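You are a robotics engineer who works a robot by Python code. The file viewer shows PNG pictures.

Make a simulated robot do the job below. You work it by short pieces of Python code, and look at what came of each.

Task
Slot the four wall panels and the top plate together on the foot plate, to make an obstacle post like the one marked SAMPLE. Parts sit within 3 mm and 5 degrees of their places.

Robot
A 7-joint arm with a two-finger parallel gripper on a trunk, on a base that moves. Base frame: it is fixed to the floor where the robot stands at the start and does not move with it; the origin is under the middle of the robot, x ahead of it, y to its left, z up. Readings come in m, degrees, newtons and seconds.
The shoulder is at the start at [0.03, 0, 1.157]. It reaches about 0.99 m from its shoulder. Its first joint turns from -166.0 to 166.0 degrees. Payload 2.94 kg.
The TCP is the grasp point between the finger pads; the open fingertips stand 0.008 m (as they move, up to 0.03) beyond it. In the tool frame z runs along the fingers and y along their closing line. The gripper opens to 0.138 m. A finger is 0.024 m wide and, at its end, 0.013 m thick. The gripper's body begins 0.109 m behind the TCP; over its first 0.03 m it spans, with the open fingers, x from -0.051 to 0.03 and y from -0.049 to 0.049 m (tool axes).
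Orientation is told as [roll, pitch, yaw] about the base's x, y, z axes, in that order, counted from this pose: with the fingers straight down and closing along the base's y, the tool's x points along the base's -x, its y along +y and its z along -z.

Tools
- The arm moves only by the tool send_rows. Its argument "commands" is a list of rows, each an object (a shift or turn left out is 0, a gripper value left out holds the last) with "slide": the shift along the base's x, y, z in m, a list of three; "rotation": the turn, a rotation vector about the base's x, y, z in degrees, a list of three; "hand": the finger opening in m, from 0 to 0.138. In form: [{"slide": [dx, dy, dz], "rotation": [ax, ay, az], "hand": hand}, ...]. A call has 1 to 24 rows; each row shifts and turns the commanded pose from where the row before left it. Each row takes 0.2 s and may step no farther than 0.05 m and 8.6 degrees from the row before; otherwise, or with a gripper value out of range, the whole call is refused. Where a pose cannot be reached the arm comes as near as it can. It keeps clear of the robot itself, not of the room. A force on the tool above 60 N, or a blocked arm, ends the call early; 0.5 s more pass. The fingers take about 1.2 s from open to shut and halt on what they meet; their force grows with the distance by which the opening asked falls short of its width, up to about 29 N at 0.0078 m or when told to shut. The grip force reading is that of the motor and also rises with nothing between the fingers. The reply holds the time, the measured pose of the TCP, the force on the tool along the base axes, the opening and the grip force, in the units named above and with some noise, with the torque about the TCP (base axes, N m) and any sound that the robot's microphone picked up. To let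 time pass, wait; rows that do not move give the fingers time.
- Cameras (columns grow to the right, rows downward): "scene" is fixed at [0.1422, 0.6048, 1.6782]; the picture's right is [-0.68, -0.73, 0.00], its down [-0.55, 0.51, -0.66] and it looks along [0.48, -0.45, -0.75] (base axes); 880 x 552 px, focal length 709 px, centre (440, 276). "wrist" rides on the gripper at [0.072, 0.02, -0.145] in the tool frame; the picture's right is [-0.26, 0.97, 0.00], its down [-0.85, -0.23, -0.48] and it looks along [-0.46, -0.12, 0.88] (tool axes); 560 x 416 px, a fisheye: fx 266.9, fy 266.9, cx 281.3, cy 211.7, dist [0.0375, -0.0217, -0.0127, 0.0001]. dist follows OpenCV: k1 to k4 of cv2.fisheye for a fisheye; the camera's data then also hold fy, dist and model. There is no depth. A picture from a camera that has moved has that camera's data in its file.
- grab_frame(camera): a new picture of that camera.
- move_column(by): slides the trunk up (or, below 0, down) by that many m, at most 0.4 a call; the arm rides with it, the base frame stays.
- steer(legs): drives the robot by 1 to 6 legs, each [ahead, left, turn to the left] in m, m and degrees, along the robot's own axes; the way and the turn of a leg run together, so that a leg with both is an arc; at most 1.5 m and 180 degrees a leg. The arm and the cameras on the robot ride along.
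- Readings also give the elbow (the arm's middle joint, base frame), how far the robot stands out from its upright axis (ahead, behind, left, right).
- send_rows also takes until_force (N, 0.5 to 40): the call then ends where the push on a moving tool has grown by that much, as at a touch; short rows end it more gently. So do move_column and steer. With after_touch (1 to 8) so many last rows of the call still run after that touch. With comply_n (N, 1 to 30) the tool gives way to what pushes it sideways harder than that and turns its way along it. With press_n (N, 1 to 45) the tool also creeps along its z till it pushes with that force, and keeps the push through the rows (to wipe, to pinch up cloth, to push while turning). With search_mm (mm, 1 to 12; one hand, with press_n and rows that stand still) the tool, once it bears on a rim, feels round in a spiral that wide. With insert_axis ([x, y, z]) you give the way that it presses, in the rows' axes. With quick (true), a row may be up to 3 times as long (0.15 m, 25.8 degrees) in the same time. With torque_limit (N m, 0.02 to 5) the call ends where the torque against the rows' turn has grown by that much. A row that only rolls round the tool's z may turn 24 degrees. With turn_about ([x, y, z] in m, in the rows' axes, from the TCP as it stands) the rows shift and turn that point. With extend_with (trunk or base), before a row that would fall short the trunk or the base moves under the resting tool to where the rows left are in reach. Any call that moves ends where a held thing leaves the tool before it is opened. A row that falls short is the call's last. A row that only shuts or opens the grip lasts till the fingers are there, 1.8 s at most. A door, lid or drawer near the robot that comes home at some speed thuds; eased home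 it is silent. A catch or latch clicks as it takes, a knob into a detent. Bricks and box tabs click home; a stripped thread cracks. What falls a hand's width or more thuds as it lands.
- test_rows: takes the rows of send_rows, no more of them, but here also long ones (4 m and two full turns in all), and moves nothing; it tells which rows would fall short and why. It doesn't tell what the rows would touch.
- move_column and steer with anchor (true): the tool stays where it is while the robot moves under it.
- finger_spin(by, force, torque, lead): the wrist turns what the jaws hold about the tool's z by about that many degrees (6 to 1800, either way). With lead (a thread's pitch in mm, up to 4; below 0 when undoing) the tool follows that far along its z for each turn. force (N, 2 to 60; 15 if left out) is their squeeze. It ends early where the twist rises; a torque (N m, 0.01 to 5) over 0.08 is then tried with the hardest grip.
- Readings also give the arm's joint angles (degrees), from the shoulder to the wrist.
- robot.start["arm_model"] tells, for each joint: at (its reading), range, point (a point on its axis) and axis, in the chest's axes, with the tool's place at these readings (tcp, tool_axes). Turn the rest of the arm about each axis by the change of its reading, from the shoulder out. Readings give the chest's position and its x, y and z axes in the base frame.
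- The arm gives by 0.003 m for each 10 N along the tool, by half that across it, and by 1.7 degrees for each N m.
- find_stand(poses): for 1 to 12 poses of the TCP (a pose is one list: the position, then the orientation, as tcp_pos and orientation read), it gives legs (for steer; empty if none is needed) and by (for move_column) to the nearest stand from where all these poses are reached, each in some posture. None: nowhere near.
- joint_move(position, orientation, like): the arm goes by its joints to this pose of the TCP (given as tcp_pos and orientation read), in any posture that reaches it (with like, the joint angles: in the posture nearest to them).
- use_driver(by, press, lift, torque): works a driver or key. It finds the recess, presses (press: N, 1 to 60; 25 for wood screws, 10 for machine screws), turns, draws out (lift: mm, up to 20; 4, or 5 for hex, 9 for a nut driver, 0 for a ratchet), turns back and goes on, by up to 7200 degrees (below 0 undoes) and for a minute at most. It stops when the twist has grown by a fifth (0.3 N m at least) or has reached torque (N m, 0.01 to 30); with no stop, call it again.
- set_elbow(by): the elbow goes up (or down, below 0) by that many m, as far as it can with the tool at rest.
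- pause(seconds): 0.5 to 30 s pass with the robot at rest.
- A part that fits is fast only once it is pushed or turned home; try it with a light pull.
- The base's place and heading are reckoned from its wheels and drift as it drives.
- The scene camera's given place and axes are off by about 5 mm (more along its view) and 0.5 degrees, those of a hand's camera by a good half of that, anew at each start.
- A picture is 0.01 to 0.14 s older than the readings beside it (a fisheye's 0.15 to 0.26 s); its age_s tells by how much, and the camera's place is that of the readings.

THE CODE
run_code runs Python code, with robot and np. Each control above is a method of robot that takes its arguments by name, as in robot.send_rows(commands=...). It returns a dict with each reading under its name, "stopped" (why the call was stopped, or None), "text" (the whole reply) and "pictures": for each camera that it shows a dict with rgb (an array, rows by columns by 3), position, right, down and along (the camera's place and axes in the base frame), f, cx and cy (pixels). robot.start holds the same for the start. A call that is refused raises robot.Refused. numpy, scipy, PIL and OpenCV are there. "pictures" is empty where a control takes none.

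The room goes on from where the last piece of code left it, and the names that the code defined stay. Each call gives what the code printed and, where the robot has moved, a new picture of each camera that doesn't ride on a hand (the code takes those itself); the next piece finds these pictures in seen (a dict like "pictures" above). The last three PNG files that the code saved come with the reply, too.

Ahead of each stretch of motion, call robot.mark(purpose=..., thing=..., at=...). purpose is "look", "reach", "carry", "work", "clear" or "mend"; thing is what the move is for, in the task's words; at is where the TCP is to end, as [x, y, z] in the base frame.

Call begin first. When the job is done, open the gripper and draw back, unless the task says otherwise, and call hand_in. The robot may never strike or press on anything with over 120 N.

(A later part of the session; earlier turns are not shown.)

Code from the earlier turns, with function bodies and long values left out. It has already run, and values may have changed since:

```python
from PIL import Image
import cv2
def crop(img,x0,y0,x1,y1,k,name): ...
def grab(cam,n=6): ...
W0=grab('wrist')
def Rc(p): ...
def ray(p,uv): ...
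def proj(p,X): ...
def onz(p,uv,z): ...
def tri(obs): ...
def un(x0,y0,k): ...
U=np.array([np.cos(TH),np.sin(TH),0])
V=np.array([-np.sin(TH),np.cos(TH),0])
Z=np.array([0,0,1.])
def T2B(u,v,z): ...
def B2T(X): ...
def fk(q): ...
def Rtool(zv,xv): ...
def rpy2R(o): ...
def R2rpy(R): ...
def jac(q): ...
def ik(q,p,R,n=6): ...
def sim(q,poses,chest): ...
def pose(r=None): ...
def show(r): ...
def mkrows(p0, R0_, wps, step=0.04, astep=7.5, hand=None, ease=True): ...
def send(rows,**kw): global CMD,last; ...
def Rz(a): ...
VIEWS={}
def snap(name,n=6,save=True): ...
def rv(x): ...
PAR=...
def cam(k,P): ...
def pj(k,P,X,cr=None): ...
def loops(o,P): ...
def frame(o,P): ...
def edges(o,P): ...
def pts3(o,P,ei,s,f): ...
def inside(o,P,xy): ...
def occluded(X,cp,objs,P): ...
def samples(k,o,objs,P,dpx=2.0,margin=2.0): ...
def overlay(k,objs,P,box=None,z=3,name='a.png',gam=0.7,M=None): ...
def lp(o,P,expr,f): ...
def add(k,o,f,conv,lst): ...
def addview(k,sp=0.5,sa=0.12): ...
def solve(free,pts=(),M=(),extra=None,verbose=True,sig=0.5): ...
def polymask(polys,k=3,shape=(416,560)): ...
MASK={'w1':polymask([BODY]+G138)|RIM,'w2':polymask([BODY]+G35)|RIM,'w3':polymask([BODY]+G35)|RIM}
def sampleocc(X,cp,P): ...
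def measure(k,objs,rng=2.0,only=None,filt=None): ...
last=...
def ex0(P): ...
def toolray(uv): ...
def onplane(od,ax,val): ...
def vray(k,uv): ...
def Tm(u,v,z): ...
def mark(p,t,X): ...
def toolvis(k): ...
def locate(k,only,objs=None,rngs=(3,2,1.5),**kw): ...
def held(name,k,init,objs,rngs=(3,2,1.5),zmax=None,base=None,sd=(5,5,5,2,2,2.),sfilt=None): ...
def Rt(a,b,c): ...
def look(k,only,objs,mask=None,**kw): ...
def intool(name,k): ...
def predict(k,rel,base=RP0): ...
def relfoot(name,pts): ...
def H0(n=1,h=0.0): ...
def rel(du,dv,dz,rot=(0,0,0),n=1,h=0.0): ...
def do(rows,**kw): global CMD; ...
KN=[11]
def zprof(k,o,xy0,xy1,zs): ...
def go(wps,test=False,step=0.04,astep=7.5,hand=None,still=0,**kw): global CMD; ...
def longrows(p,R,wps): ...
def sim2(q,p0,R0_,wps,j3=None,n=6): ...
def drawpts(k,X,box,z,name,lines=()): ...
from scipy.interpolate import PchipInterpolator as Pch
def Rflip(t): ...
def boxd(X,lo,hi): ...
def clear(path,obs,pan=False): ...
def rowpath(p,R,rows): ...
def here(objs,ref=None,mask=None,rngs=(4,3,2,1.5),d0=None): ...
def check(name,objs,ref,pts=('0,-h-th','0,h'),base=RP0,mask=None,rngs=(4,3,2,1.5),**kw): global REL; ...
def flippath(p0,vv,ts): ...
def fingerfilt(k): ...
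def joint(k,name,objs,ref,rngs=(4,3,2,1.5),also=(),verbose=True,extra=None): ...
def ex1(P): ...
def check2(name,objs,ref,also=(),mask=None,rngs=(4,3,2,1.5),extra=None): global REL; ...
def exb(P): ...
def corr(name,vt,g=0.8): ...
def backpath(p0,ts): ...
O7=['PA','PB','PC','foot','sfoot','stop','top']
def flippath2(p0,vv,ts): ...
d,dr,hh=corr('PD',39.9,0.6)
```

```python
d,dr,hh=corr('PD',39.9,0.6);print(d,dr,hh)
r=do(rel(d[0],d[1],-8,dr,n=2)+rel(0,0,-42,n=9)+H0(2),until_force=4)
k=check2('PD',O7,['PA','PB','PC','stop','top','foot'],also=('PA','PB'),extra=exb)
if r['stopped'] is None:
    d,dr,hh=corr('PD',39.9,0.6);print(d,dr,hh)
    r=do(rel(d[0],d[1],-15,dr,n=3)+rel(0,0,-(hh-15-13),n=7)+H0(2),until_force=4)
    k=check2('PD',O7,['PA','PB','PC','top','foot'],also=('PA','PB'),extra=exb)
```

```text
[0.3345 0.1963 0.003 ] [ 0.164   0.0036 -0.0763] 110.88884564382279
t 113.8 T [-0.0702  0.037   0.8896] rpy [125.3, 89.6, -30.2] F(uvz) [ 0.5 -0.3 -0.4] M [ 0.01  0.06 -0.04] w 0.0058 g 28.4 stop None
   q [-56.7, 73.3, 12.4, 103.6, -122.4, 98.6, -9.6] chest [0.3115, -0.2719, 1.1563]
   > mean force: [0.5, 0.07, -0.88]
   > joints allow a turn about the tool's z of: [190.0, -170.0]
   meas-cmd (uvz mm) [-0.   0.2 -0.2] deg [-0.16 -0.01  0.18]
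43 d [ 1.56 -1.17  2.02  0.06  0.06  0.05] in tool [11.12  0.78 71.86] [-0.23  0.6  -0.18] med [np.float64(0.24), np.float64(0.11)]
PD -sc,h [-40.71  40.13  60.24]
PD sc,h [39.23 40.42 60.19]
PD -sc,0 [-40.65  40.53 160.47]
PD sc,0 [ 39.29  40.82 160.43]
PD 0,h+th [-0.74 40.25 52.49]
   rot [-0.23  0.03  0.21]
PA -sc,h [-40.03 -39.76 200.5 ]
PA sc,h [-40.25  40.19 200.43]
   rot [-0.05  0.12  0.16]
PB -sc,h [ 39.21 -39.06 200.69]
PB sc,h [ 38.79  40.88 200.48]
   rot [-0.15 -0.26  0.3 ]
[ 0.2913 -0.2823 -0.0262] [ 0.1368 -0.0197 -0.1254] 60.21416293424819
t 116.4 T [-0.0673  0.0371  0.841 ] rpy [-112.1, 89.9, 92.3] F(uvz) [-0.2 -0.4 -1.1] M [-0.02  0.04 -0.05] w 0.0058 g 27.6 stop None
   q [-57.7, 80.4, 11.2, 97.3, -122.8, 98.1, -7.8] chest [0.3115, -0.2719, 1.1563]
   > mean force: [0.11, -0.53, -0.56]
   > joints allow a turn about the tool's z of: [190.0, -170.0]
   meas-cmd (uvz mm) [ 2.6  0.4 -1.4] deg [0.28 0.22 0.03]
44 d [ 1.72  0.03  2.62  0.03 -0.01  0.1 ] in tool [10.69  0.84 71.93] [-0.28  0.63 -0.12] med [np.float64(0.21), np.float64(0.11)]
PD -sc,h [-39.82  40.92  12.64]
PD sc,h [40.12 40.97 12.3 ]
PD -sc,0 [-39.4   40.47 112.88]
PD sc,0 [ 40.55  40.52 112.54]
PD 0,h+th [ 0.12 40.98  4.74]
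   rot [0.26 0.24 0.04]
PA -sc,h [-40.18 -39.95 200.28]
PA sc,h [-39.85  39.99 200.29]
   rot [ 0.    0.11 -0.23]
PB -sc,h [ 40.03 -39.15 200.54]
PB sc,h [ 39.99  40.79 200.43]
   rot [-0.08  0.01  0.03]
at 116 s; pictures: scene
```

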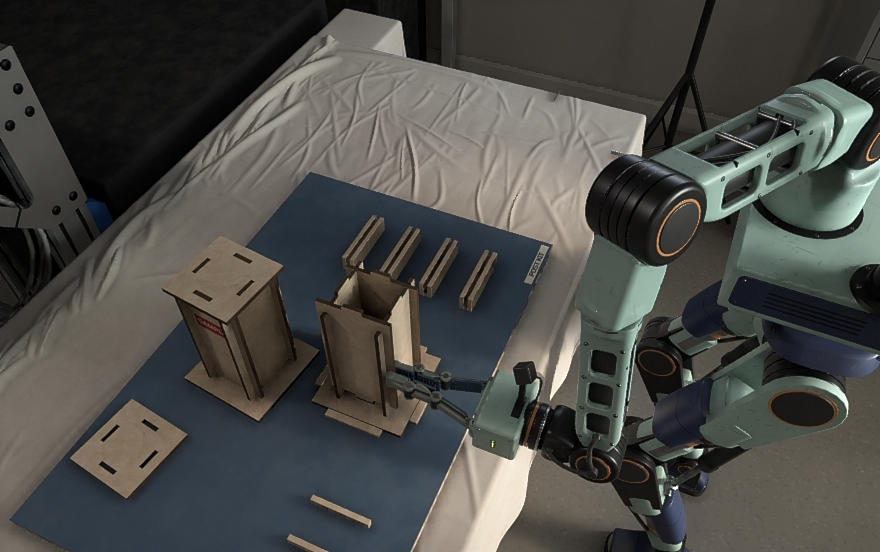

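```python
r=do(rel(-0.3,-0.6,-3,(-.2,-.1,0),n=1)+rel(0,0,-11,n=5)+H0(2),until_force=4)
k=check2('PD',O7,['PA','PB','PC','top','foot'],also=('PA','PB'),extra=exb)
overlay('w'+k,[],PAR,(180,0,480,350),4,'a.png')
overlay('s'+k,[],PAR,(295,250,455,445),6,'b.png')
```

```text
t 118.2 T [-0.0686  0.0355  0.8328] rpy [168.1, 89.5, 12.5] F(uvz) [-0.4 -0.4 -0.3] M [-0.02  0.04 -0.04] w 0.0058 g 28.4 stop stopped in row 6: the force on the tool changed by as much as was asked; the commanded pose now lies on the row's line, as far along as the tool got
   q [-58.1, 82.1, 10.7, 95.8, -122.7, 98.3, -7.6] chest [0.3114, -0.2718, 1.1562]
   > joints allow a turn about the tool's z of: [190.0, -170.0]
   > stopped in row 6: the force on the tool changed by as much as was asked; the commanded pose now lies on the row's line, as far along as the tool got
   meas-cmd (uvz mm) [-1.  -1.   5.8] deg [ 0.01 -0.35  0.  ]
45 d [ 1.38  0.04  2.17 -0.06  0.09  0.04] in tool [11.81  0.81 71.85] [-0.1   0.61 -0.12] med [np.float64(0.19), np.float64(0.12)]
PD -sc,h [-39.29  39.69   3.67]
PD sc,h [40.65 39.84  4.03]
PD -sc,0 [-39.74  39.77 103.9 ]
PD sc,0 [ 40.21  39.92 104.26]
PD 0,h+th [ 0.72 39.76 -3.88]
   rot [-0.04 -0.26  0.11]
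PA -sc,h [-39.72 -40.09 200.35]
PA sc,h [-39.64  39.86 200.47]
   rot [ 0.09  0.12 -0.06]
PB -sc,h [ 40.11 -39.22 200.55]
PB sc,h [ 40.08  40.73 200.47]
   rot [-0.06  0.02  0.02]
at 118 s; pictures: scene, a.png, b.png
```

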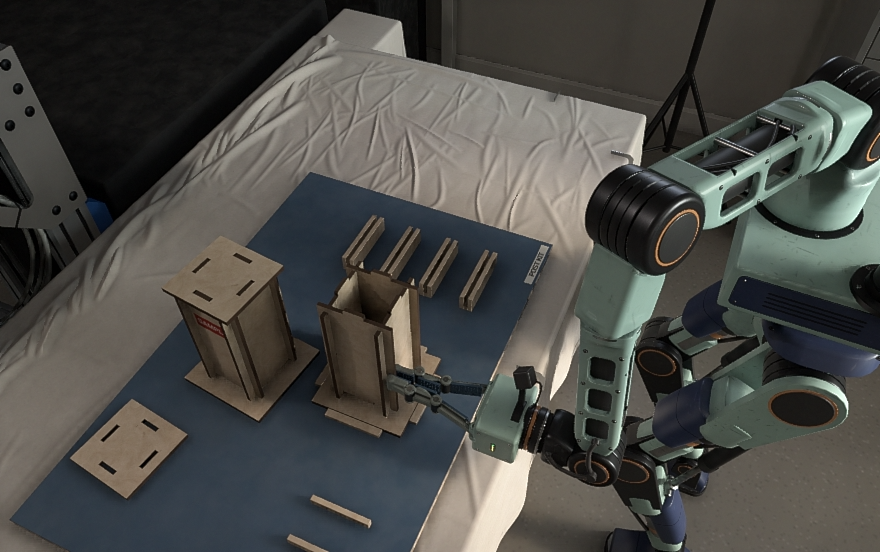

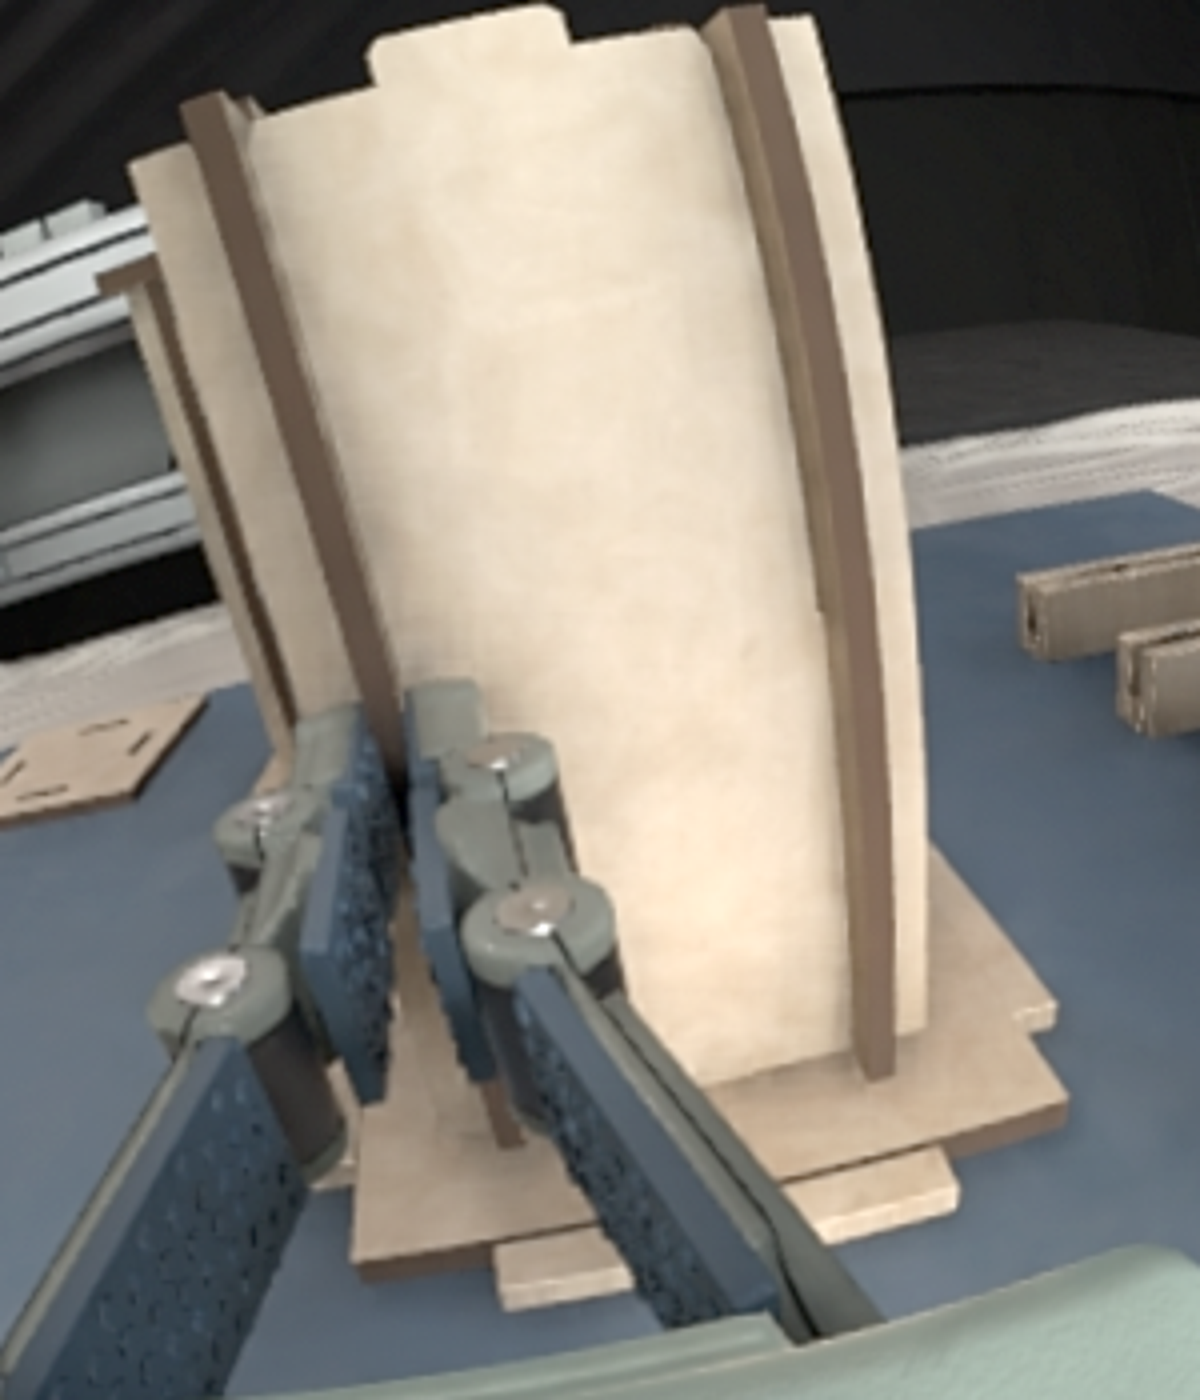

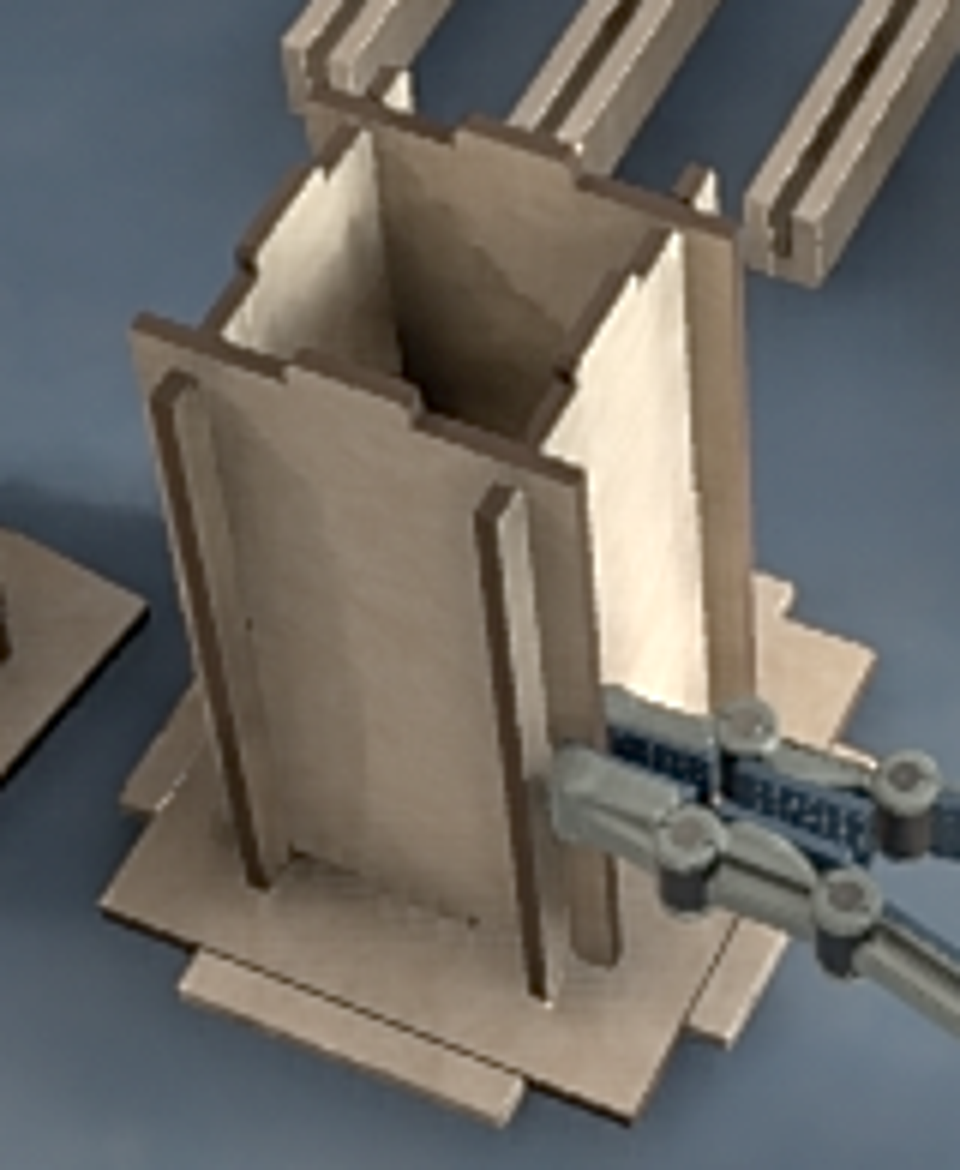

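```python
r=do(rel(-0.2,0,-6.5,(0,.1,0),n=4)+H0(2),until_force=5)
k=check2('PD',O7,['PA','PB','PC','top','foot'],also=('PA','PB'),extra=exb)
overlay('w'+k,[],PAR,(180,0,480,350),4,'a.png')
overlay('s'+k,[],PAR,(295,250,455,445),6,'b.png')
```

```text
t 120.3 T [-0.0689  0.0365  0.828 ] rpy [174.1, 89.2, 18.5] F(uvz) [-0.4  1.1  1.1] M [0.02 0.   0.01] w 0.0058 g 28.5 stop stopped in row 6: the force on the tool changed by as much as was asked; the commanded pose now lies on the row's line, as far along as the tool got
   q [-58.3, 82.9, 10.4, 95.1, -122.7, 98.3, -7.4] chest [0.3114, -0.2719, 1.1562]
   > mean force: [-0.81, -0.33, 3.25]
   > joints allow a turn about the tool's z of: [190.0, -170.0]
   > stopped in row 6: the force on the tool changed by as much as was asked; the commanded pose now lies on the row's line, as far along as the tool got
   meas-cmd (uvz mm) [-0.   1.   1.7] deg [ 0.03 -0.41  0.  ]
46 d [ 1.89 -0.21  3.43  0.    0.08  0.13] in tool [11.05  0.84 71.8 ] [-0.23  0.56 -0.07] med [np.float64(0.19), np.float64(0.12)]
PD -sc,h [-39.6   39.62  -0.71]
PD sc,h [40.35 39.76 -0.27]
PD -sc,0 [-40.15  39.62  99.52]
PD sc,0 [39.79 39.76 99.96]
PD 0,h+th [ 0.42 39.69 -8.22]
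   rot [-0.   -0.32  0.1 ]
PA -sc,h [-39.7  -40.08 200.28]
PA sc,h [-39.64  39.86 200.38]
   rot [ 0.07  0.13 -0.04]
PB -sc,h [ 40.09 -39.23 200.54]
PB sc,h [ 40.05  40.72 200.47]
   rot [-0.05  0.01  0.03]
at 120 s; pictures: scene, a.png, b.png
```

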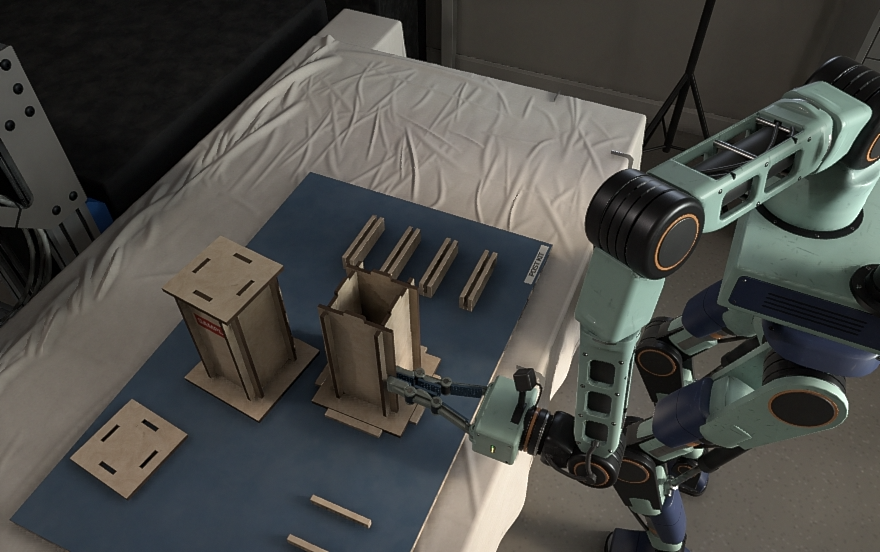

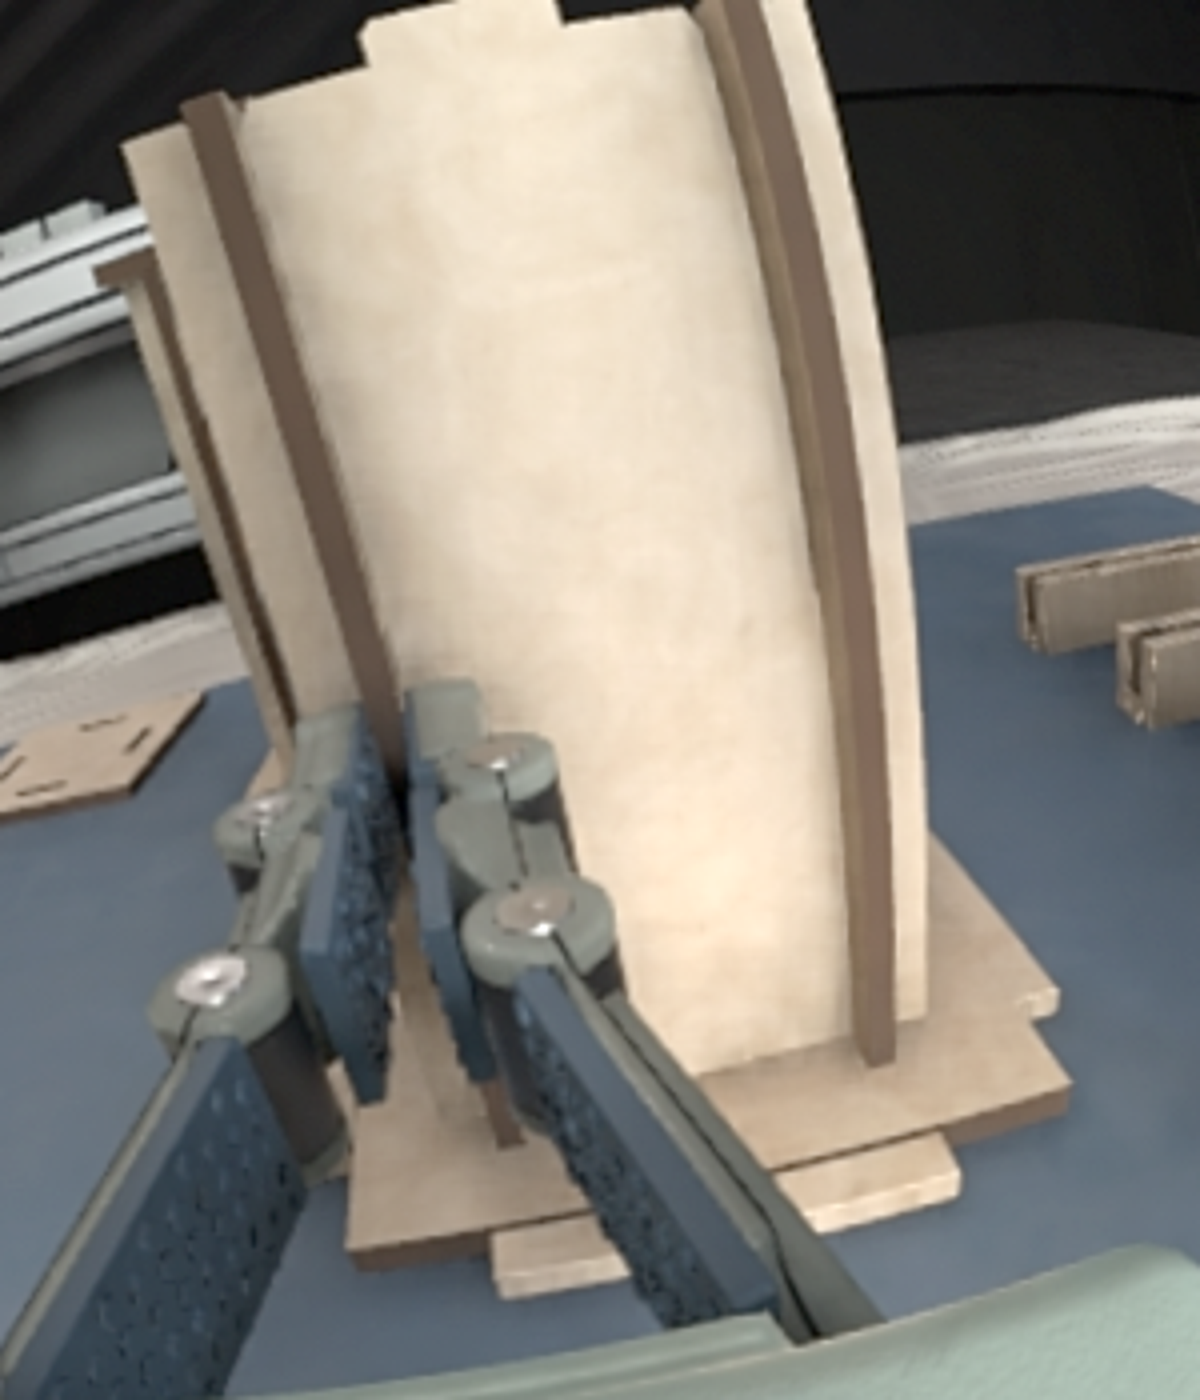

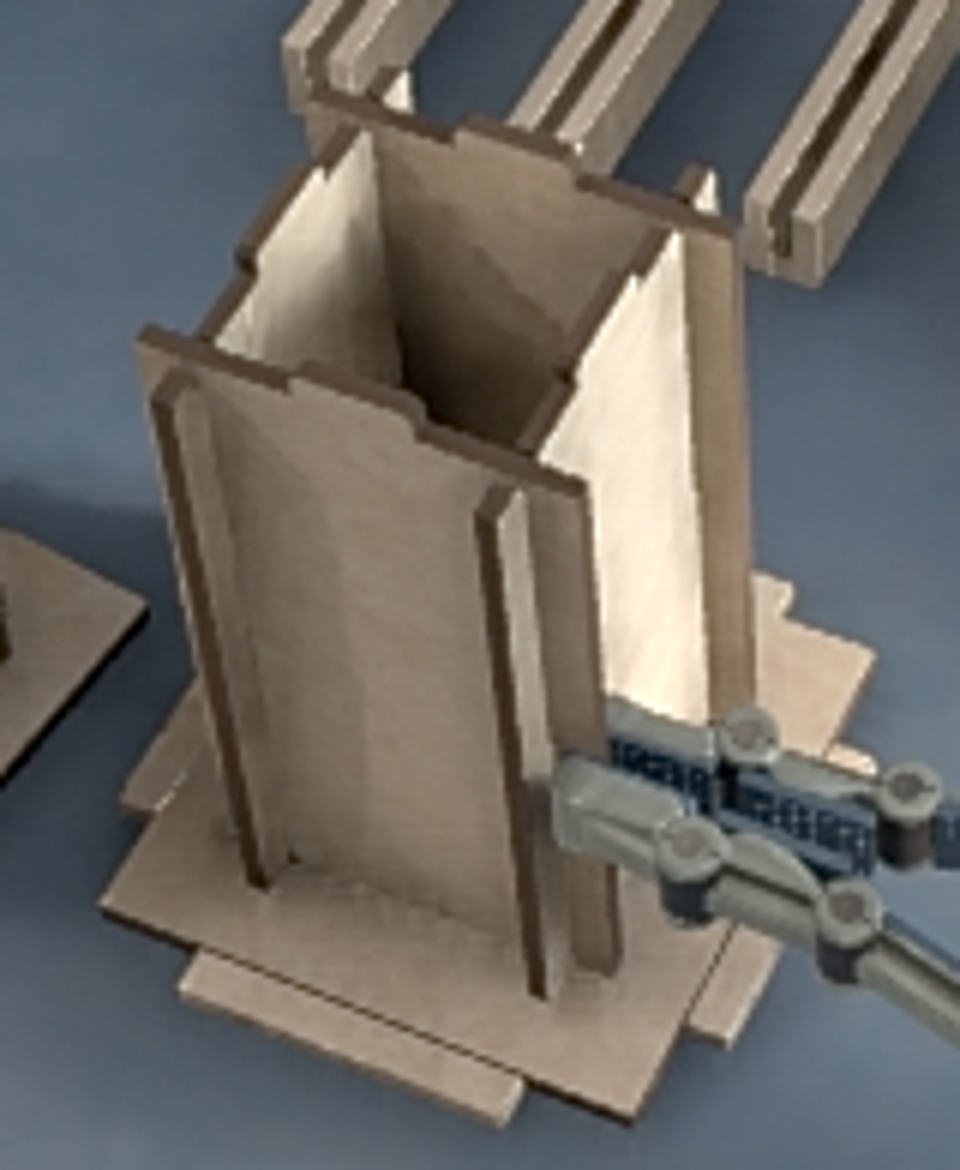

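```python
mark('clear','wall panel',Tm(-100,37,833))
do(rel(0,0,1.2)+[{'hand':0.0135}]+rel(-8,0,0,h=0.0135)+rel(-22,0,3,h=0.0135))
RT=Rz(-7.6)@Rt(0,-21,0)@Rtool(-Z,-U)
CH=np.array(last['chest position']);CA=np.array(last['chest axes']).T
pT=Tm(-100,215,900)
qT,e=ik(np.array([-55,45,10,80,-20,50,60.]),CA.T@(pT-CH),CA.T@RT,20);print(qT,e)
q0=np.array(last['joint angles']);p0,R0_=pose()
f=Pch([0,.4,1],[B2T(p0)*1000,(-135,110,865),(-100,215,900)])
wp=[(Tm(*f(t)),CA@fk(q0+(qT-q0)*t)[1]) for t in np.linspace(0,1,6)[1:-1]]+[(pT,RT)]
rows=mkrows(p0,R0_,wp,astep=8.3);print(len(rows),clear(rowpath(p0,R0_,rows),['post','table']))
print(robot.test_rows(commands=rows[:24])['text'])
sim2(q0,p0,R0_,wp,j3=.1)
tz=RT[:,2]
pg=Tm(282,245,735)-tz*0.02
RTP=Rt(0,-21,0)@Rtool(-Z,-U)
print(robot.find_stand(poses=[list(map(float,np.r_[pg,R2rpy(RT)])),list(map(float,np.r_[Tm(0,-3,965),R2rpy(RTP)]))])['text'])
print(last['robot x, y, heading'],B2T(CH),last['stands out'])
```

```text
t 121.9 T [-0.0991  0.0385  0.8322] rpy [175.9, 89.3, 20.4] F(uvz) [-0.9 -0.3  0.1] M [ 0.03 -0.   -0.01] w 0.0141 g 0.1 stop None
   q [-61.7, 82.1, 10.8, 97.6, -119.0, 99.8, -5.7] chest [0.3118, -0.2716, 1.1565]
   > joints allow a turn about the tool's z of: [190.0, -170.0]
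   meas-cmd (uvz mm) [-0.2  2.   0. ] deg [0.03 0.1  0.1 ]
[-63.5799  61.3508  -1.3232  58.6065 -22.8658  54.8302  82.4248] 3.2293941315068944e-16
24 {'post': (26, 0), 'table': (44, 0)}
every row is in reach
[-124.   74.  850.] [-68.  81.  14.  79. -96.  97.   4.] elbow [-367.  -15. 1182.] wrist [-383.  155.  874.] 
[-135.  110.  865.] [-69.  81.  16.  60. -79.  96.  18.] elbow [-376.  -11. 1182.] wrist [-356.  248.  945.] 
[-132.  145.  878.] [-67.  79.  17.  45. -65.  93.  37.] elbow [-367.  -15. 1190.] wrist [-305.  291. 1030.] 
[-122.  180.  890.] [-62.  72.  18.  46. -52.  82.  63.] elbow [-342.  -34. 1234.] wrist [-250.  281. 1108.] 
[-100.  215.  900.] [-54.  63.  18.  59. -42.  59.  91.] elbow [-310.  -74. 1294.] wrist [-197.  228. 1154.] 
legs: None
by: None
[0.3143, -0.2706, 22.5] [-0.5298 -0.3497  1.1565] [0.456, 0.283, 0.436, 0.283]
at 122 s; pictures: scene
```

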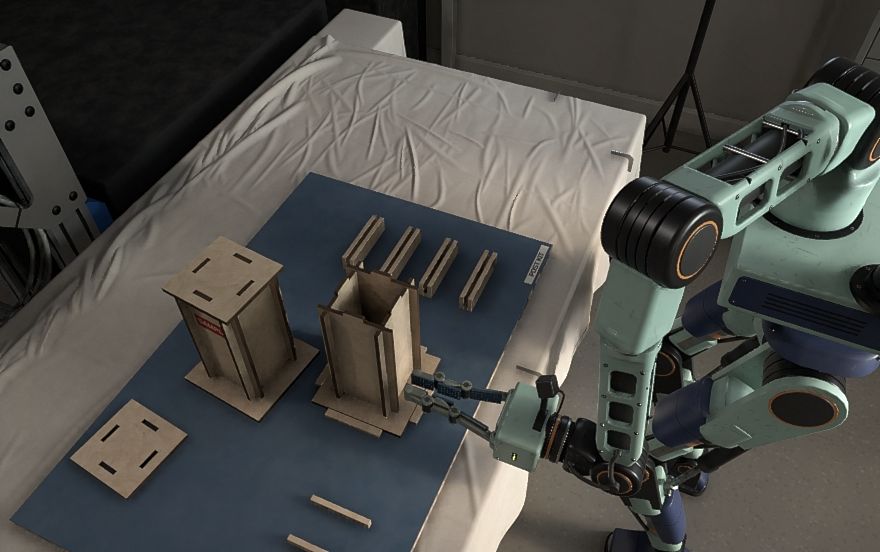

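```python
for al in(21,25,30):
  for du in(0.0,0.02,0.04):
    R1=Rz(-7.6)@Rt(0,-al,0)@Rtool(-Z,-U);R2=Rz(7.6)@R1;sh=du*U+0.55*V
    pg=Tm(282,245,737)-R1[:,2]*0.018
    print(al,du,robot.find_stand(poses=[list(map(float,np.r_[pg-sh,R2rpy(R1)])),list(map(float,np.r_[Tm(0,-3,965)-sh,R2rpy(R2)]))])['text'].replace('\n',' '),ik(np.array([0,70,0,40,0,50,0.]),CA.T@(pg-sh-CH),CA.T@R1,30))
print(robot.find_stand(poses=[list(map(float,np.r_[pg,R2rpy(R1)]))])['text'])
w=VIEWS['w24'];overlay('w24',[],PAR,None,2,'a.png');overlay('w36',[],PAR,None,2,'b.png')
```

```text
21 0.0 legs: None by: None (array([-7.0469, 85.0065, -4.8054, 35.2321, -0.5552, 39.4026, 14.8232]), np.float64(2.5581118906576287e-16))
21 0.02 legs: [] by: -0.1 (array([-7.7656, 79.4846, -5.0327, 47.2266, -0.5088, 32.9718, 15.0803]), np.float64(6.009418415181695e-16))
21 0.04 legs: [] by: -0.1 (array([-8.4205, 75.475 , -5.3145, 56.1999, -0.3736, 28.05  , 15.2748]), np.float64(4.2557373179571953e-16))
25 0.0 legs: [] by: -0.1 (array([-8.4225, 81.057 , -6.3853, 45.3844, -0.5783, 29.4581, 16.1891]), np.float64(2.2167587861472153e-16))
25 0.02 legs: [] by: -0.1 (array([-9.2735, 76.916 , -6.8274, 54.6994, -0.2235, 24.3531, 16.2968]), np.float64(6.07435115325491e-16))
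25 0.04 legs: [] by: -0.1 (array([-10.1185,  73.5991,  -7.3175,  62.4035,   0.334 ,  20.0413,  16.221 ]), np.float64(3.17447800765776e-16))
30 0.0 legs: [] by: -0.1 (array([-10.7215,  78.3078,  -9.3689,  54.2764,   0.6684,  18.8168,  17.5543]), np.float64(5.359810708621835e-16))
30 0.02 legs: [] by: -0.1 (array([-11.8009,  75.0509,  -9.9861,  62.004 ,   1.7716,  14.4784,  17.0394]), np.float64(4.607711382849481e-16))
30 0.04 legs: [] by: -0.1 (array([-12.8257,  72.3045, -10.5256,  68.7494,   3.1961,  10.6157,  16.1342]), np.float64(6.46934516837764e-16))
legs: None
by: None
at 122 s; pictures: scene, a.png, b.png
```

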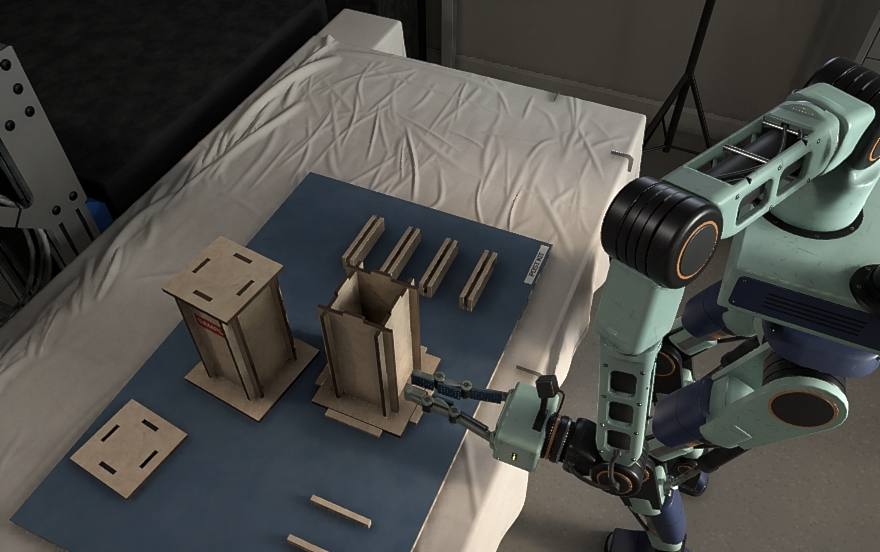

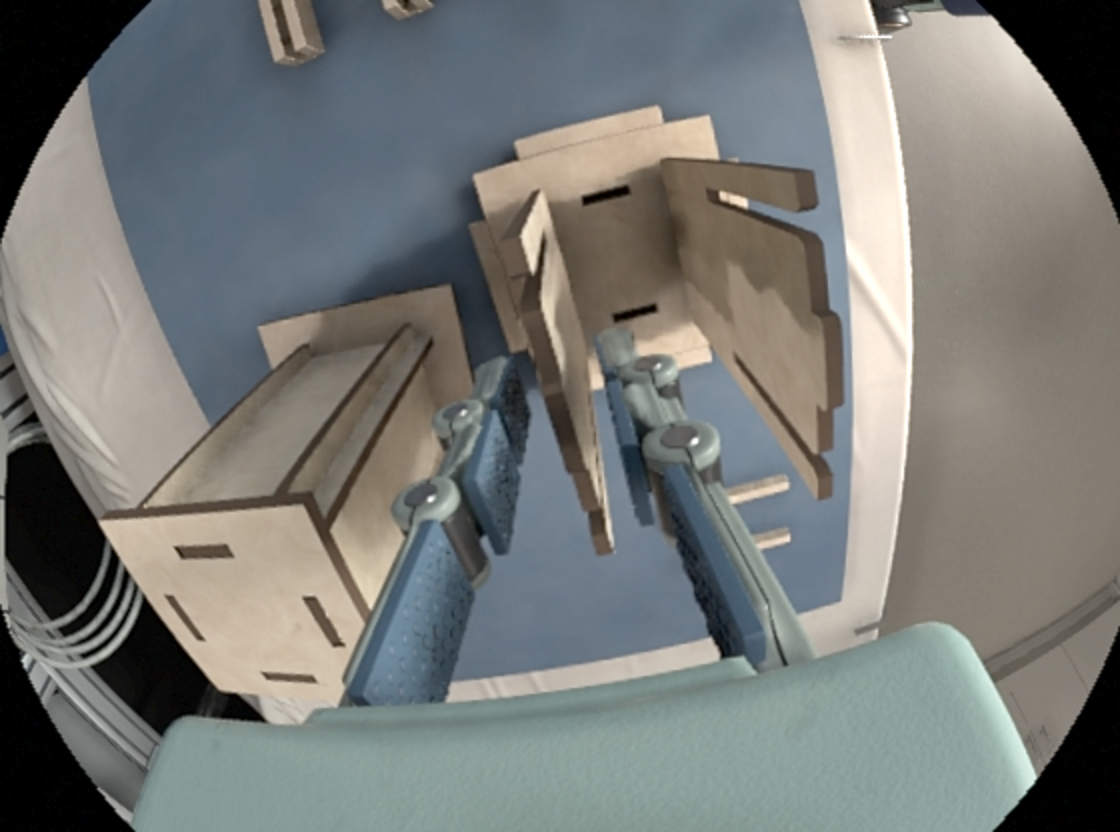

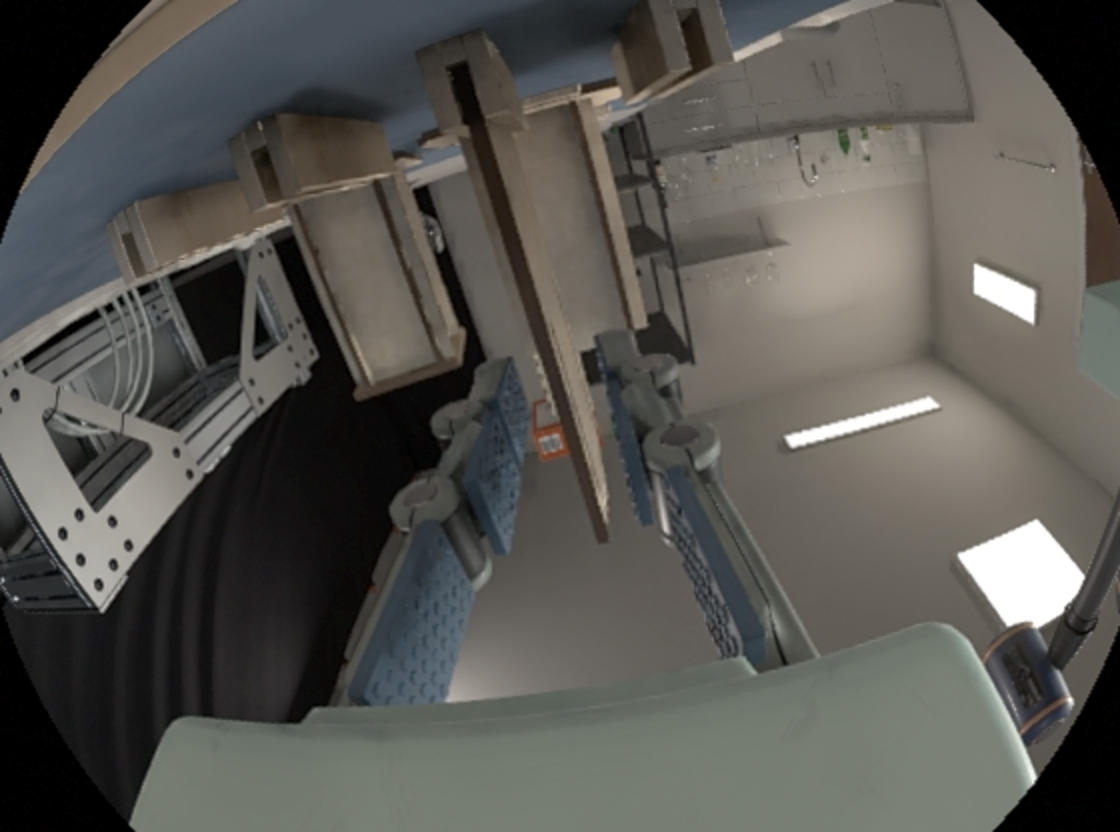

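```python
for al in(19,21,23,25):
  for du in(0.0,0.015):
    R1=Rz(-7.6)@Rt(0,-al,0)@Rtool(-Z,-U);R2=Rz(7.6)@R1;sh=du*U+0.55*V
    pg=Tm(282,245,737)-R1[:,2]*0.018
    w_=wp+[(pT-sh*.5,R1),(pT-sh,R1),(pg-sh+0.05*Z,R1),(pg-sh,R1),(pg-sh+.05*Z,R1),(Tm(60,200,1020)-sh,R2),(Tm(0,-3,1000)-sh,R2),(Tm(0,-3,960)-sh,R2)]
    print(al,du,robot.test_rows(commands=longrows(*pose(),w_))['text'])
```

```text
19 0.0 every row is in reach
19 0.015 every row is in reach
21 0.0 every row is in reach
21 0.015 every row is in reach
23 0.0 every row is in reach
23 0.015 every row is in reach
25 0.0 every row is in reach
25 0.015 every row is in reach
at 122 s; pictures: scene
```

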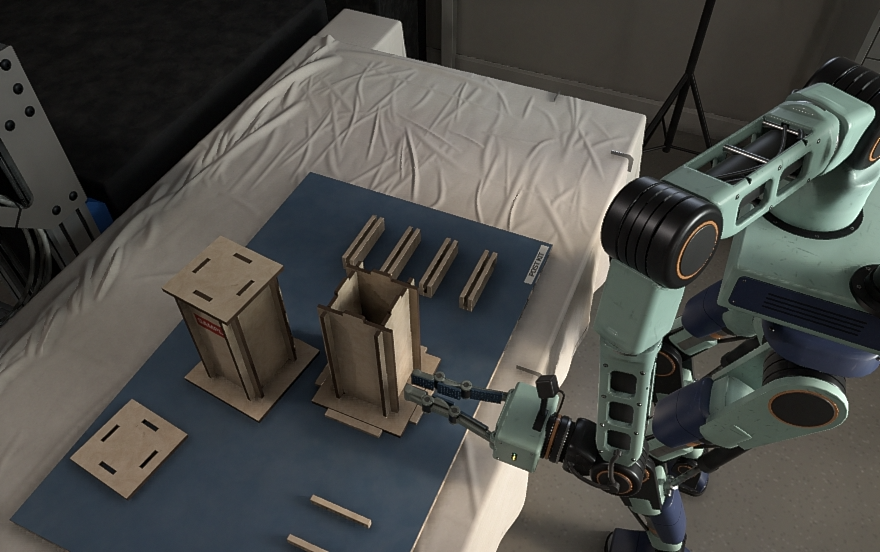

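```python
mark('reach','top plate',Tm(276,246,753))
rows=mkrows(*pose(),wp,astep=8.3);rows[11]['hand']=0.138
r=do(rows)
if r['stopped'] is None:
    last=robot.steer(legs=[[0.0,0.53,0.0]],anchor=True);show(last);print(last['robot x, y, heading'],B2T(last['chest position']))
    last=robot.pause(seconds=0.5)
O8=['PA','PB','PC','PD','foot','sfoot','stop']
KN[0]+=1;k=str(KN[0]);snap(k,save=False);addview('w'+k,10,.5);MASK['w'+k]=MASK['w1']
overlay('w'+k,O8+['top'],PAR,None,3,'a.png')
```

```text
t 127.1 T [-0.099   0.214   0.9002] rpy [0.2, -20.8, 15.9] F(uvz) [-0.1 -0.3  0. ] M [ 0.02 -0.01  0.02] w 0.1381 g 0.1 stop None
   q [-43.4, 67.7, 42.5, 59.5, -65.3, 68.0, 98.4] chest [0.3115, -0.273, 1.1566]
   > joints allow a turn about the tool's z of: [80.0, -270.0]
   meas-cmd (uvz mm) [ 1.  -1.   0.2] deg [0.21 0.17 0.07]
t 135.3 T [-0.099   0.2089  0.9009] rpy [0.1, -20.8, 16.0] F(uvz) [0.  0.  0.4] M [0.03 0.02 0.01] w 0.1381 g 0.1 stop stopped in leg 1: the robot was blocked (the scanner: something stands in the base's way); the commanded pose is now the measured one
   q [-15.5, 43.6, 42.3, 112.0, -73.4, 46.2, 112.7] chest [0.2217, -0.0557, 1.1552]
   > stops so far: 1
   > stopped in leg 1: the robot was blocked (the scanner: something stands in the base's way); the commanded pose is now the measured one
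[0.2182, -0.0567, 22.9] [-0.5263 -0.1158  1.1552]
at 136 s; pictures: scene, a.png
```

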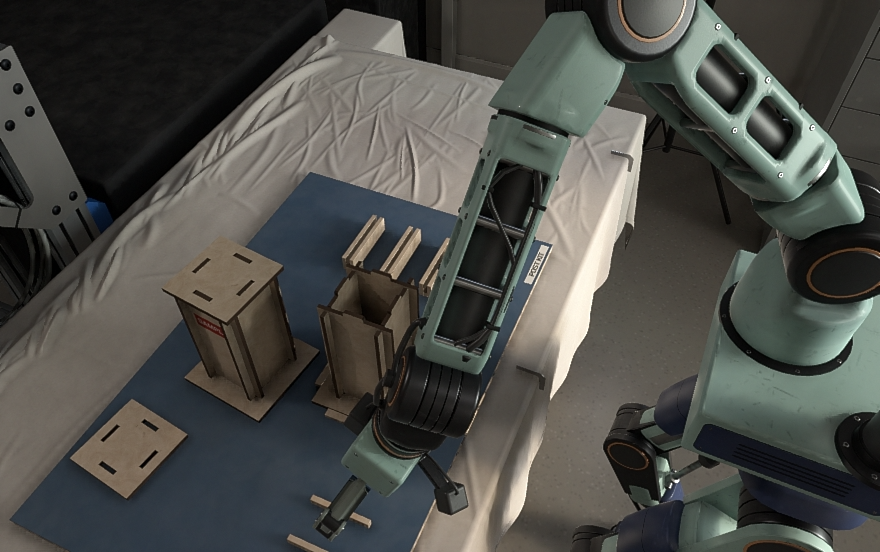

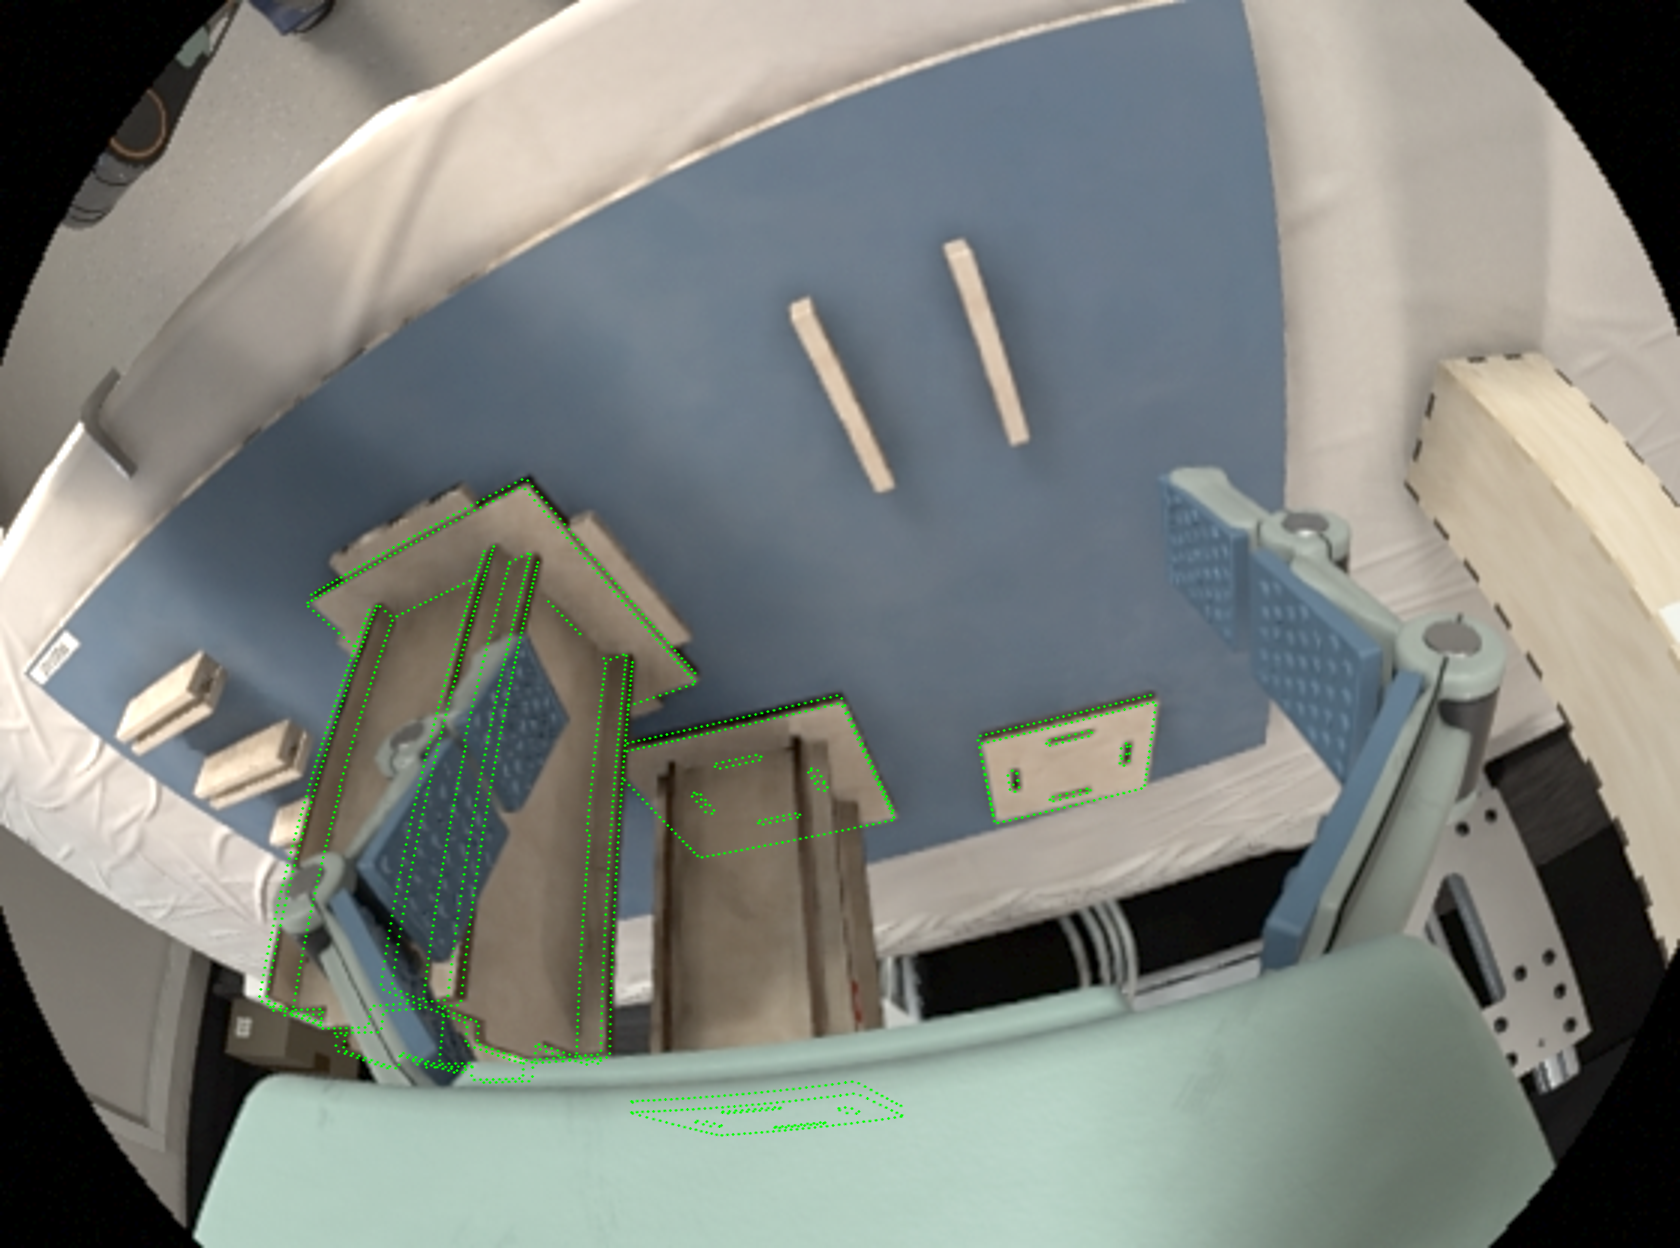

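```python
print(last['text'])
hd=np.radians(last['robot x, y, heading'][2]);rb=np.r_[last['robot x, y, heading'][:2],0]
for (u_,v_,z_,al) in[(282,245,755,21),(282,245,755,25),(282,245,755,30),(282,245,755,40),(200,245,755,21),(200,350,755,21),(150,450,800,21),(100,600,900,21),(200,600,900,21),(0,700,900,21),(280,-116,755,21),(300,-116,755,21),(330,-116,755,21),(300,-350,755,21),(330,-350,755,21)]:
    R1=Rz(-7.6)@Rt(0,-al,0)@Rtool(-Z,-U)
    t=robot.find_stand(poses=[list(map(float,np.r_[Tm(u_,v_,z_),R2rpy(R1)]))]);L=t.get('legs')
    print(u_,v_,al,t['text'].replace('\n',' '),B2T(rb+Rz(np.degrees(hd))@np.array([L[0][0],L[0][1],0]))[:2] if isinstance(L,list) and L else '')
g=np.array(Image.fromarray(W0['rgb']).resize((1680,1248),Image.BICUBIC))
for u_ in(-.2,-.3,-.4,-.5,-.6):
    for v_ in(0,.1,.2,.3,.4,.5):
        q=proj(W0,T2B(u_,v_,0))[0]*3;cv2.circle(g,(int(q[0]),int(q[1])),3,(255,0,0),-1)
Image.fromarray(g[:450,900:]).resize((1560,900)).save('a.png')
```

```text
time: 135.8
tcp_pos: [0.4841, 0.4125, 0.9009]
orientation: [0.1, -20.8, 16.0]
force: [1.3, 0.8, 0.3]
mean force: [-0.32, 0.28, 0.11]
moment: [-0.01, -0.01, 0.02]
gripper_width: 0.1381
grasp_force: 0.1
joint angles: [-15.5, 43.6, 42.3, 112.0, -73.4, 46.2, 112.7]
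elbow: [0.4451, 0.1367, 1.3993]
trunk travel left (down, up): [-0.376, 0.077]
robot x, y, heading: [0.2182, -0.0567, 22.9]
stands out: [0.448, 0.283, 0.427, 0.283]
chest position: [0.2217, -0.0557, 1.1552]
chest axes: [[0.922, 0.3872, 0.0], [-0.3872, 0.922, 0.0], [0.0, 0.0, 1.0]]
stops so far: 1
282 245 21 legs: None by: None 
282 245 25 legs: None by: None 
282 245 30 legs: None by: None 
282 245 40 legs: [[-0.075, 0.375, 0.0]] by: -0.2 [-0.601   0.2604]
200 245 21 legs: [[-0.075, 0.3, 0.0]] by: -0.1 [-0.6018  0.1854]
200 350 21 legs: [[-0.075, 0.45, 0.0]] by: -0.1 [-0.6002  0.3354]
150 450 21 legs: [[-0.075, 0.525, 0.0]] by: -0.1 [-0.5994  0.4104]
100 600 21 legs: [[-0.075, 0.675, 0.0]] by: 0.0 [-0.5979  0.5604]
200 600 21 legs: [[-0.075, 0.675, 0.0]] by: 0.0 [-0.5979  0.5604]
0 700 21 legs: [[-0.075, 0.525, 0.0]] by: 0.0 [-0.5994  0.4104]
280 -116 21 legs: None by: None 
300 -116 21 legs: None by: None 
330 -116 21 legs: None by: None 
300 -350 21 legs: None by: None 
330 -350 21 legs: None by: None
at 136 s; pictures: scene, a.png
```

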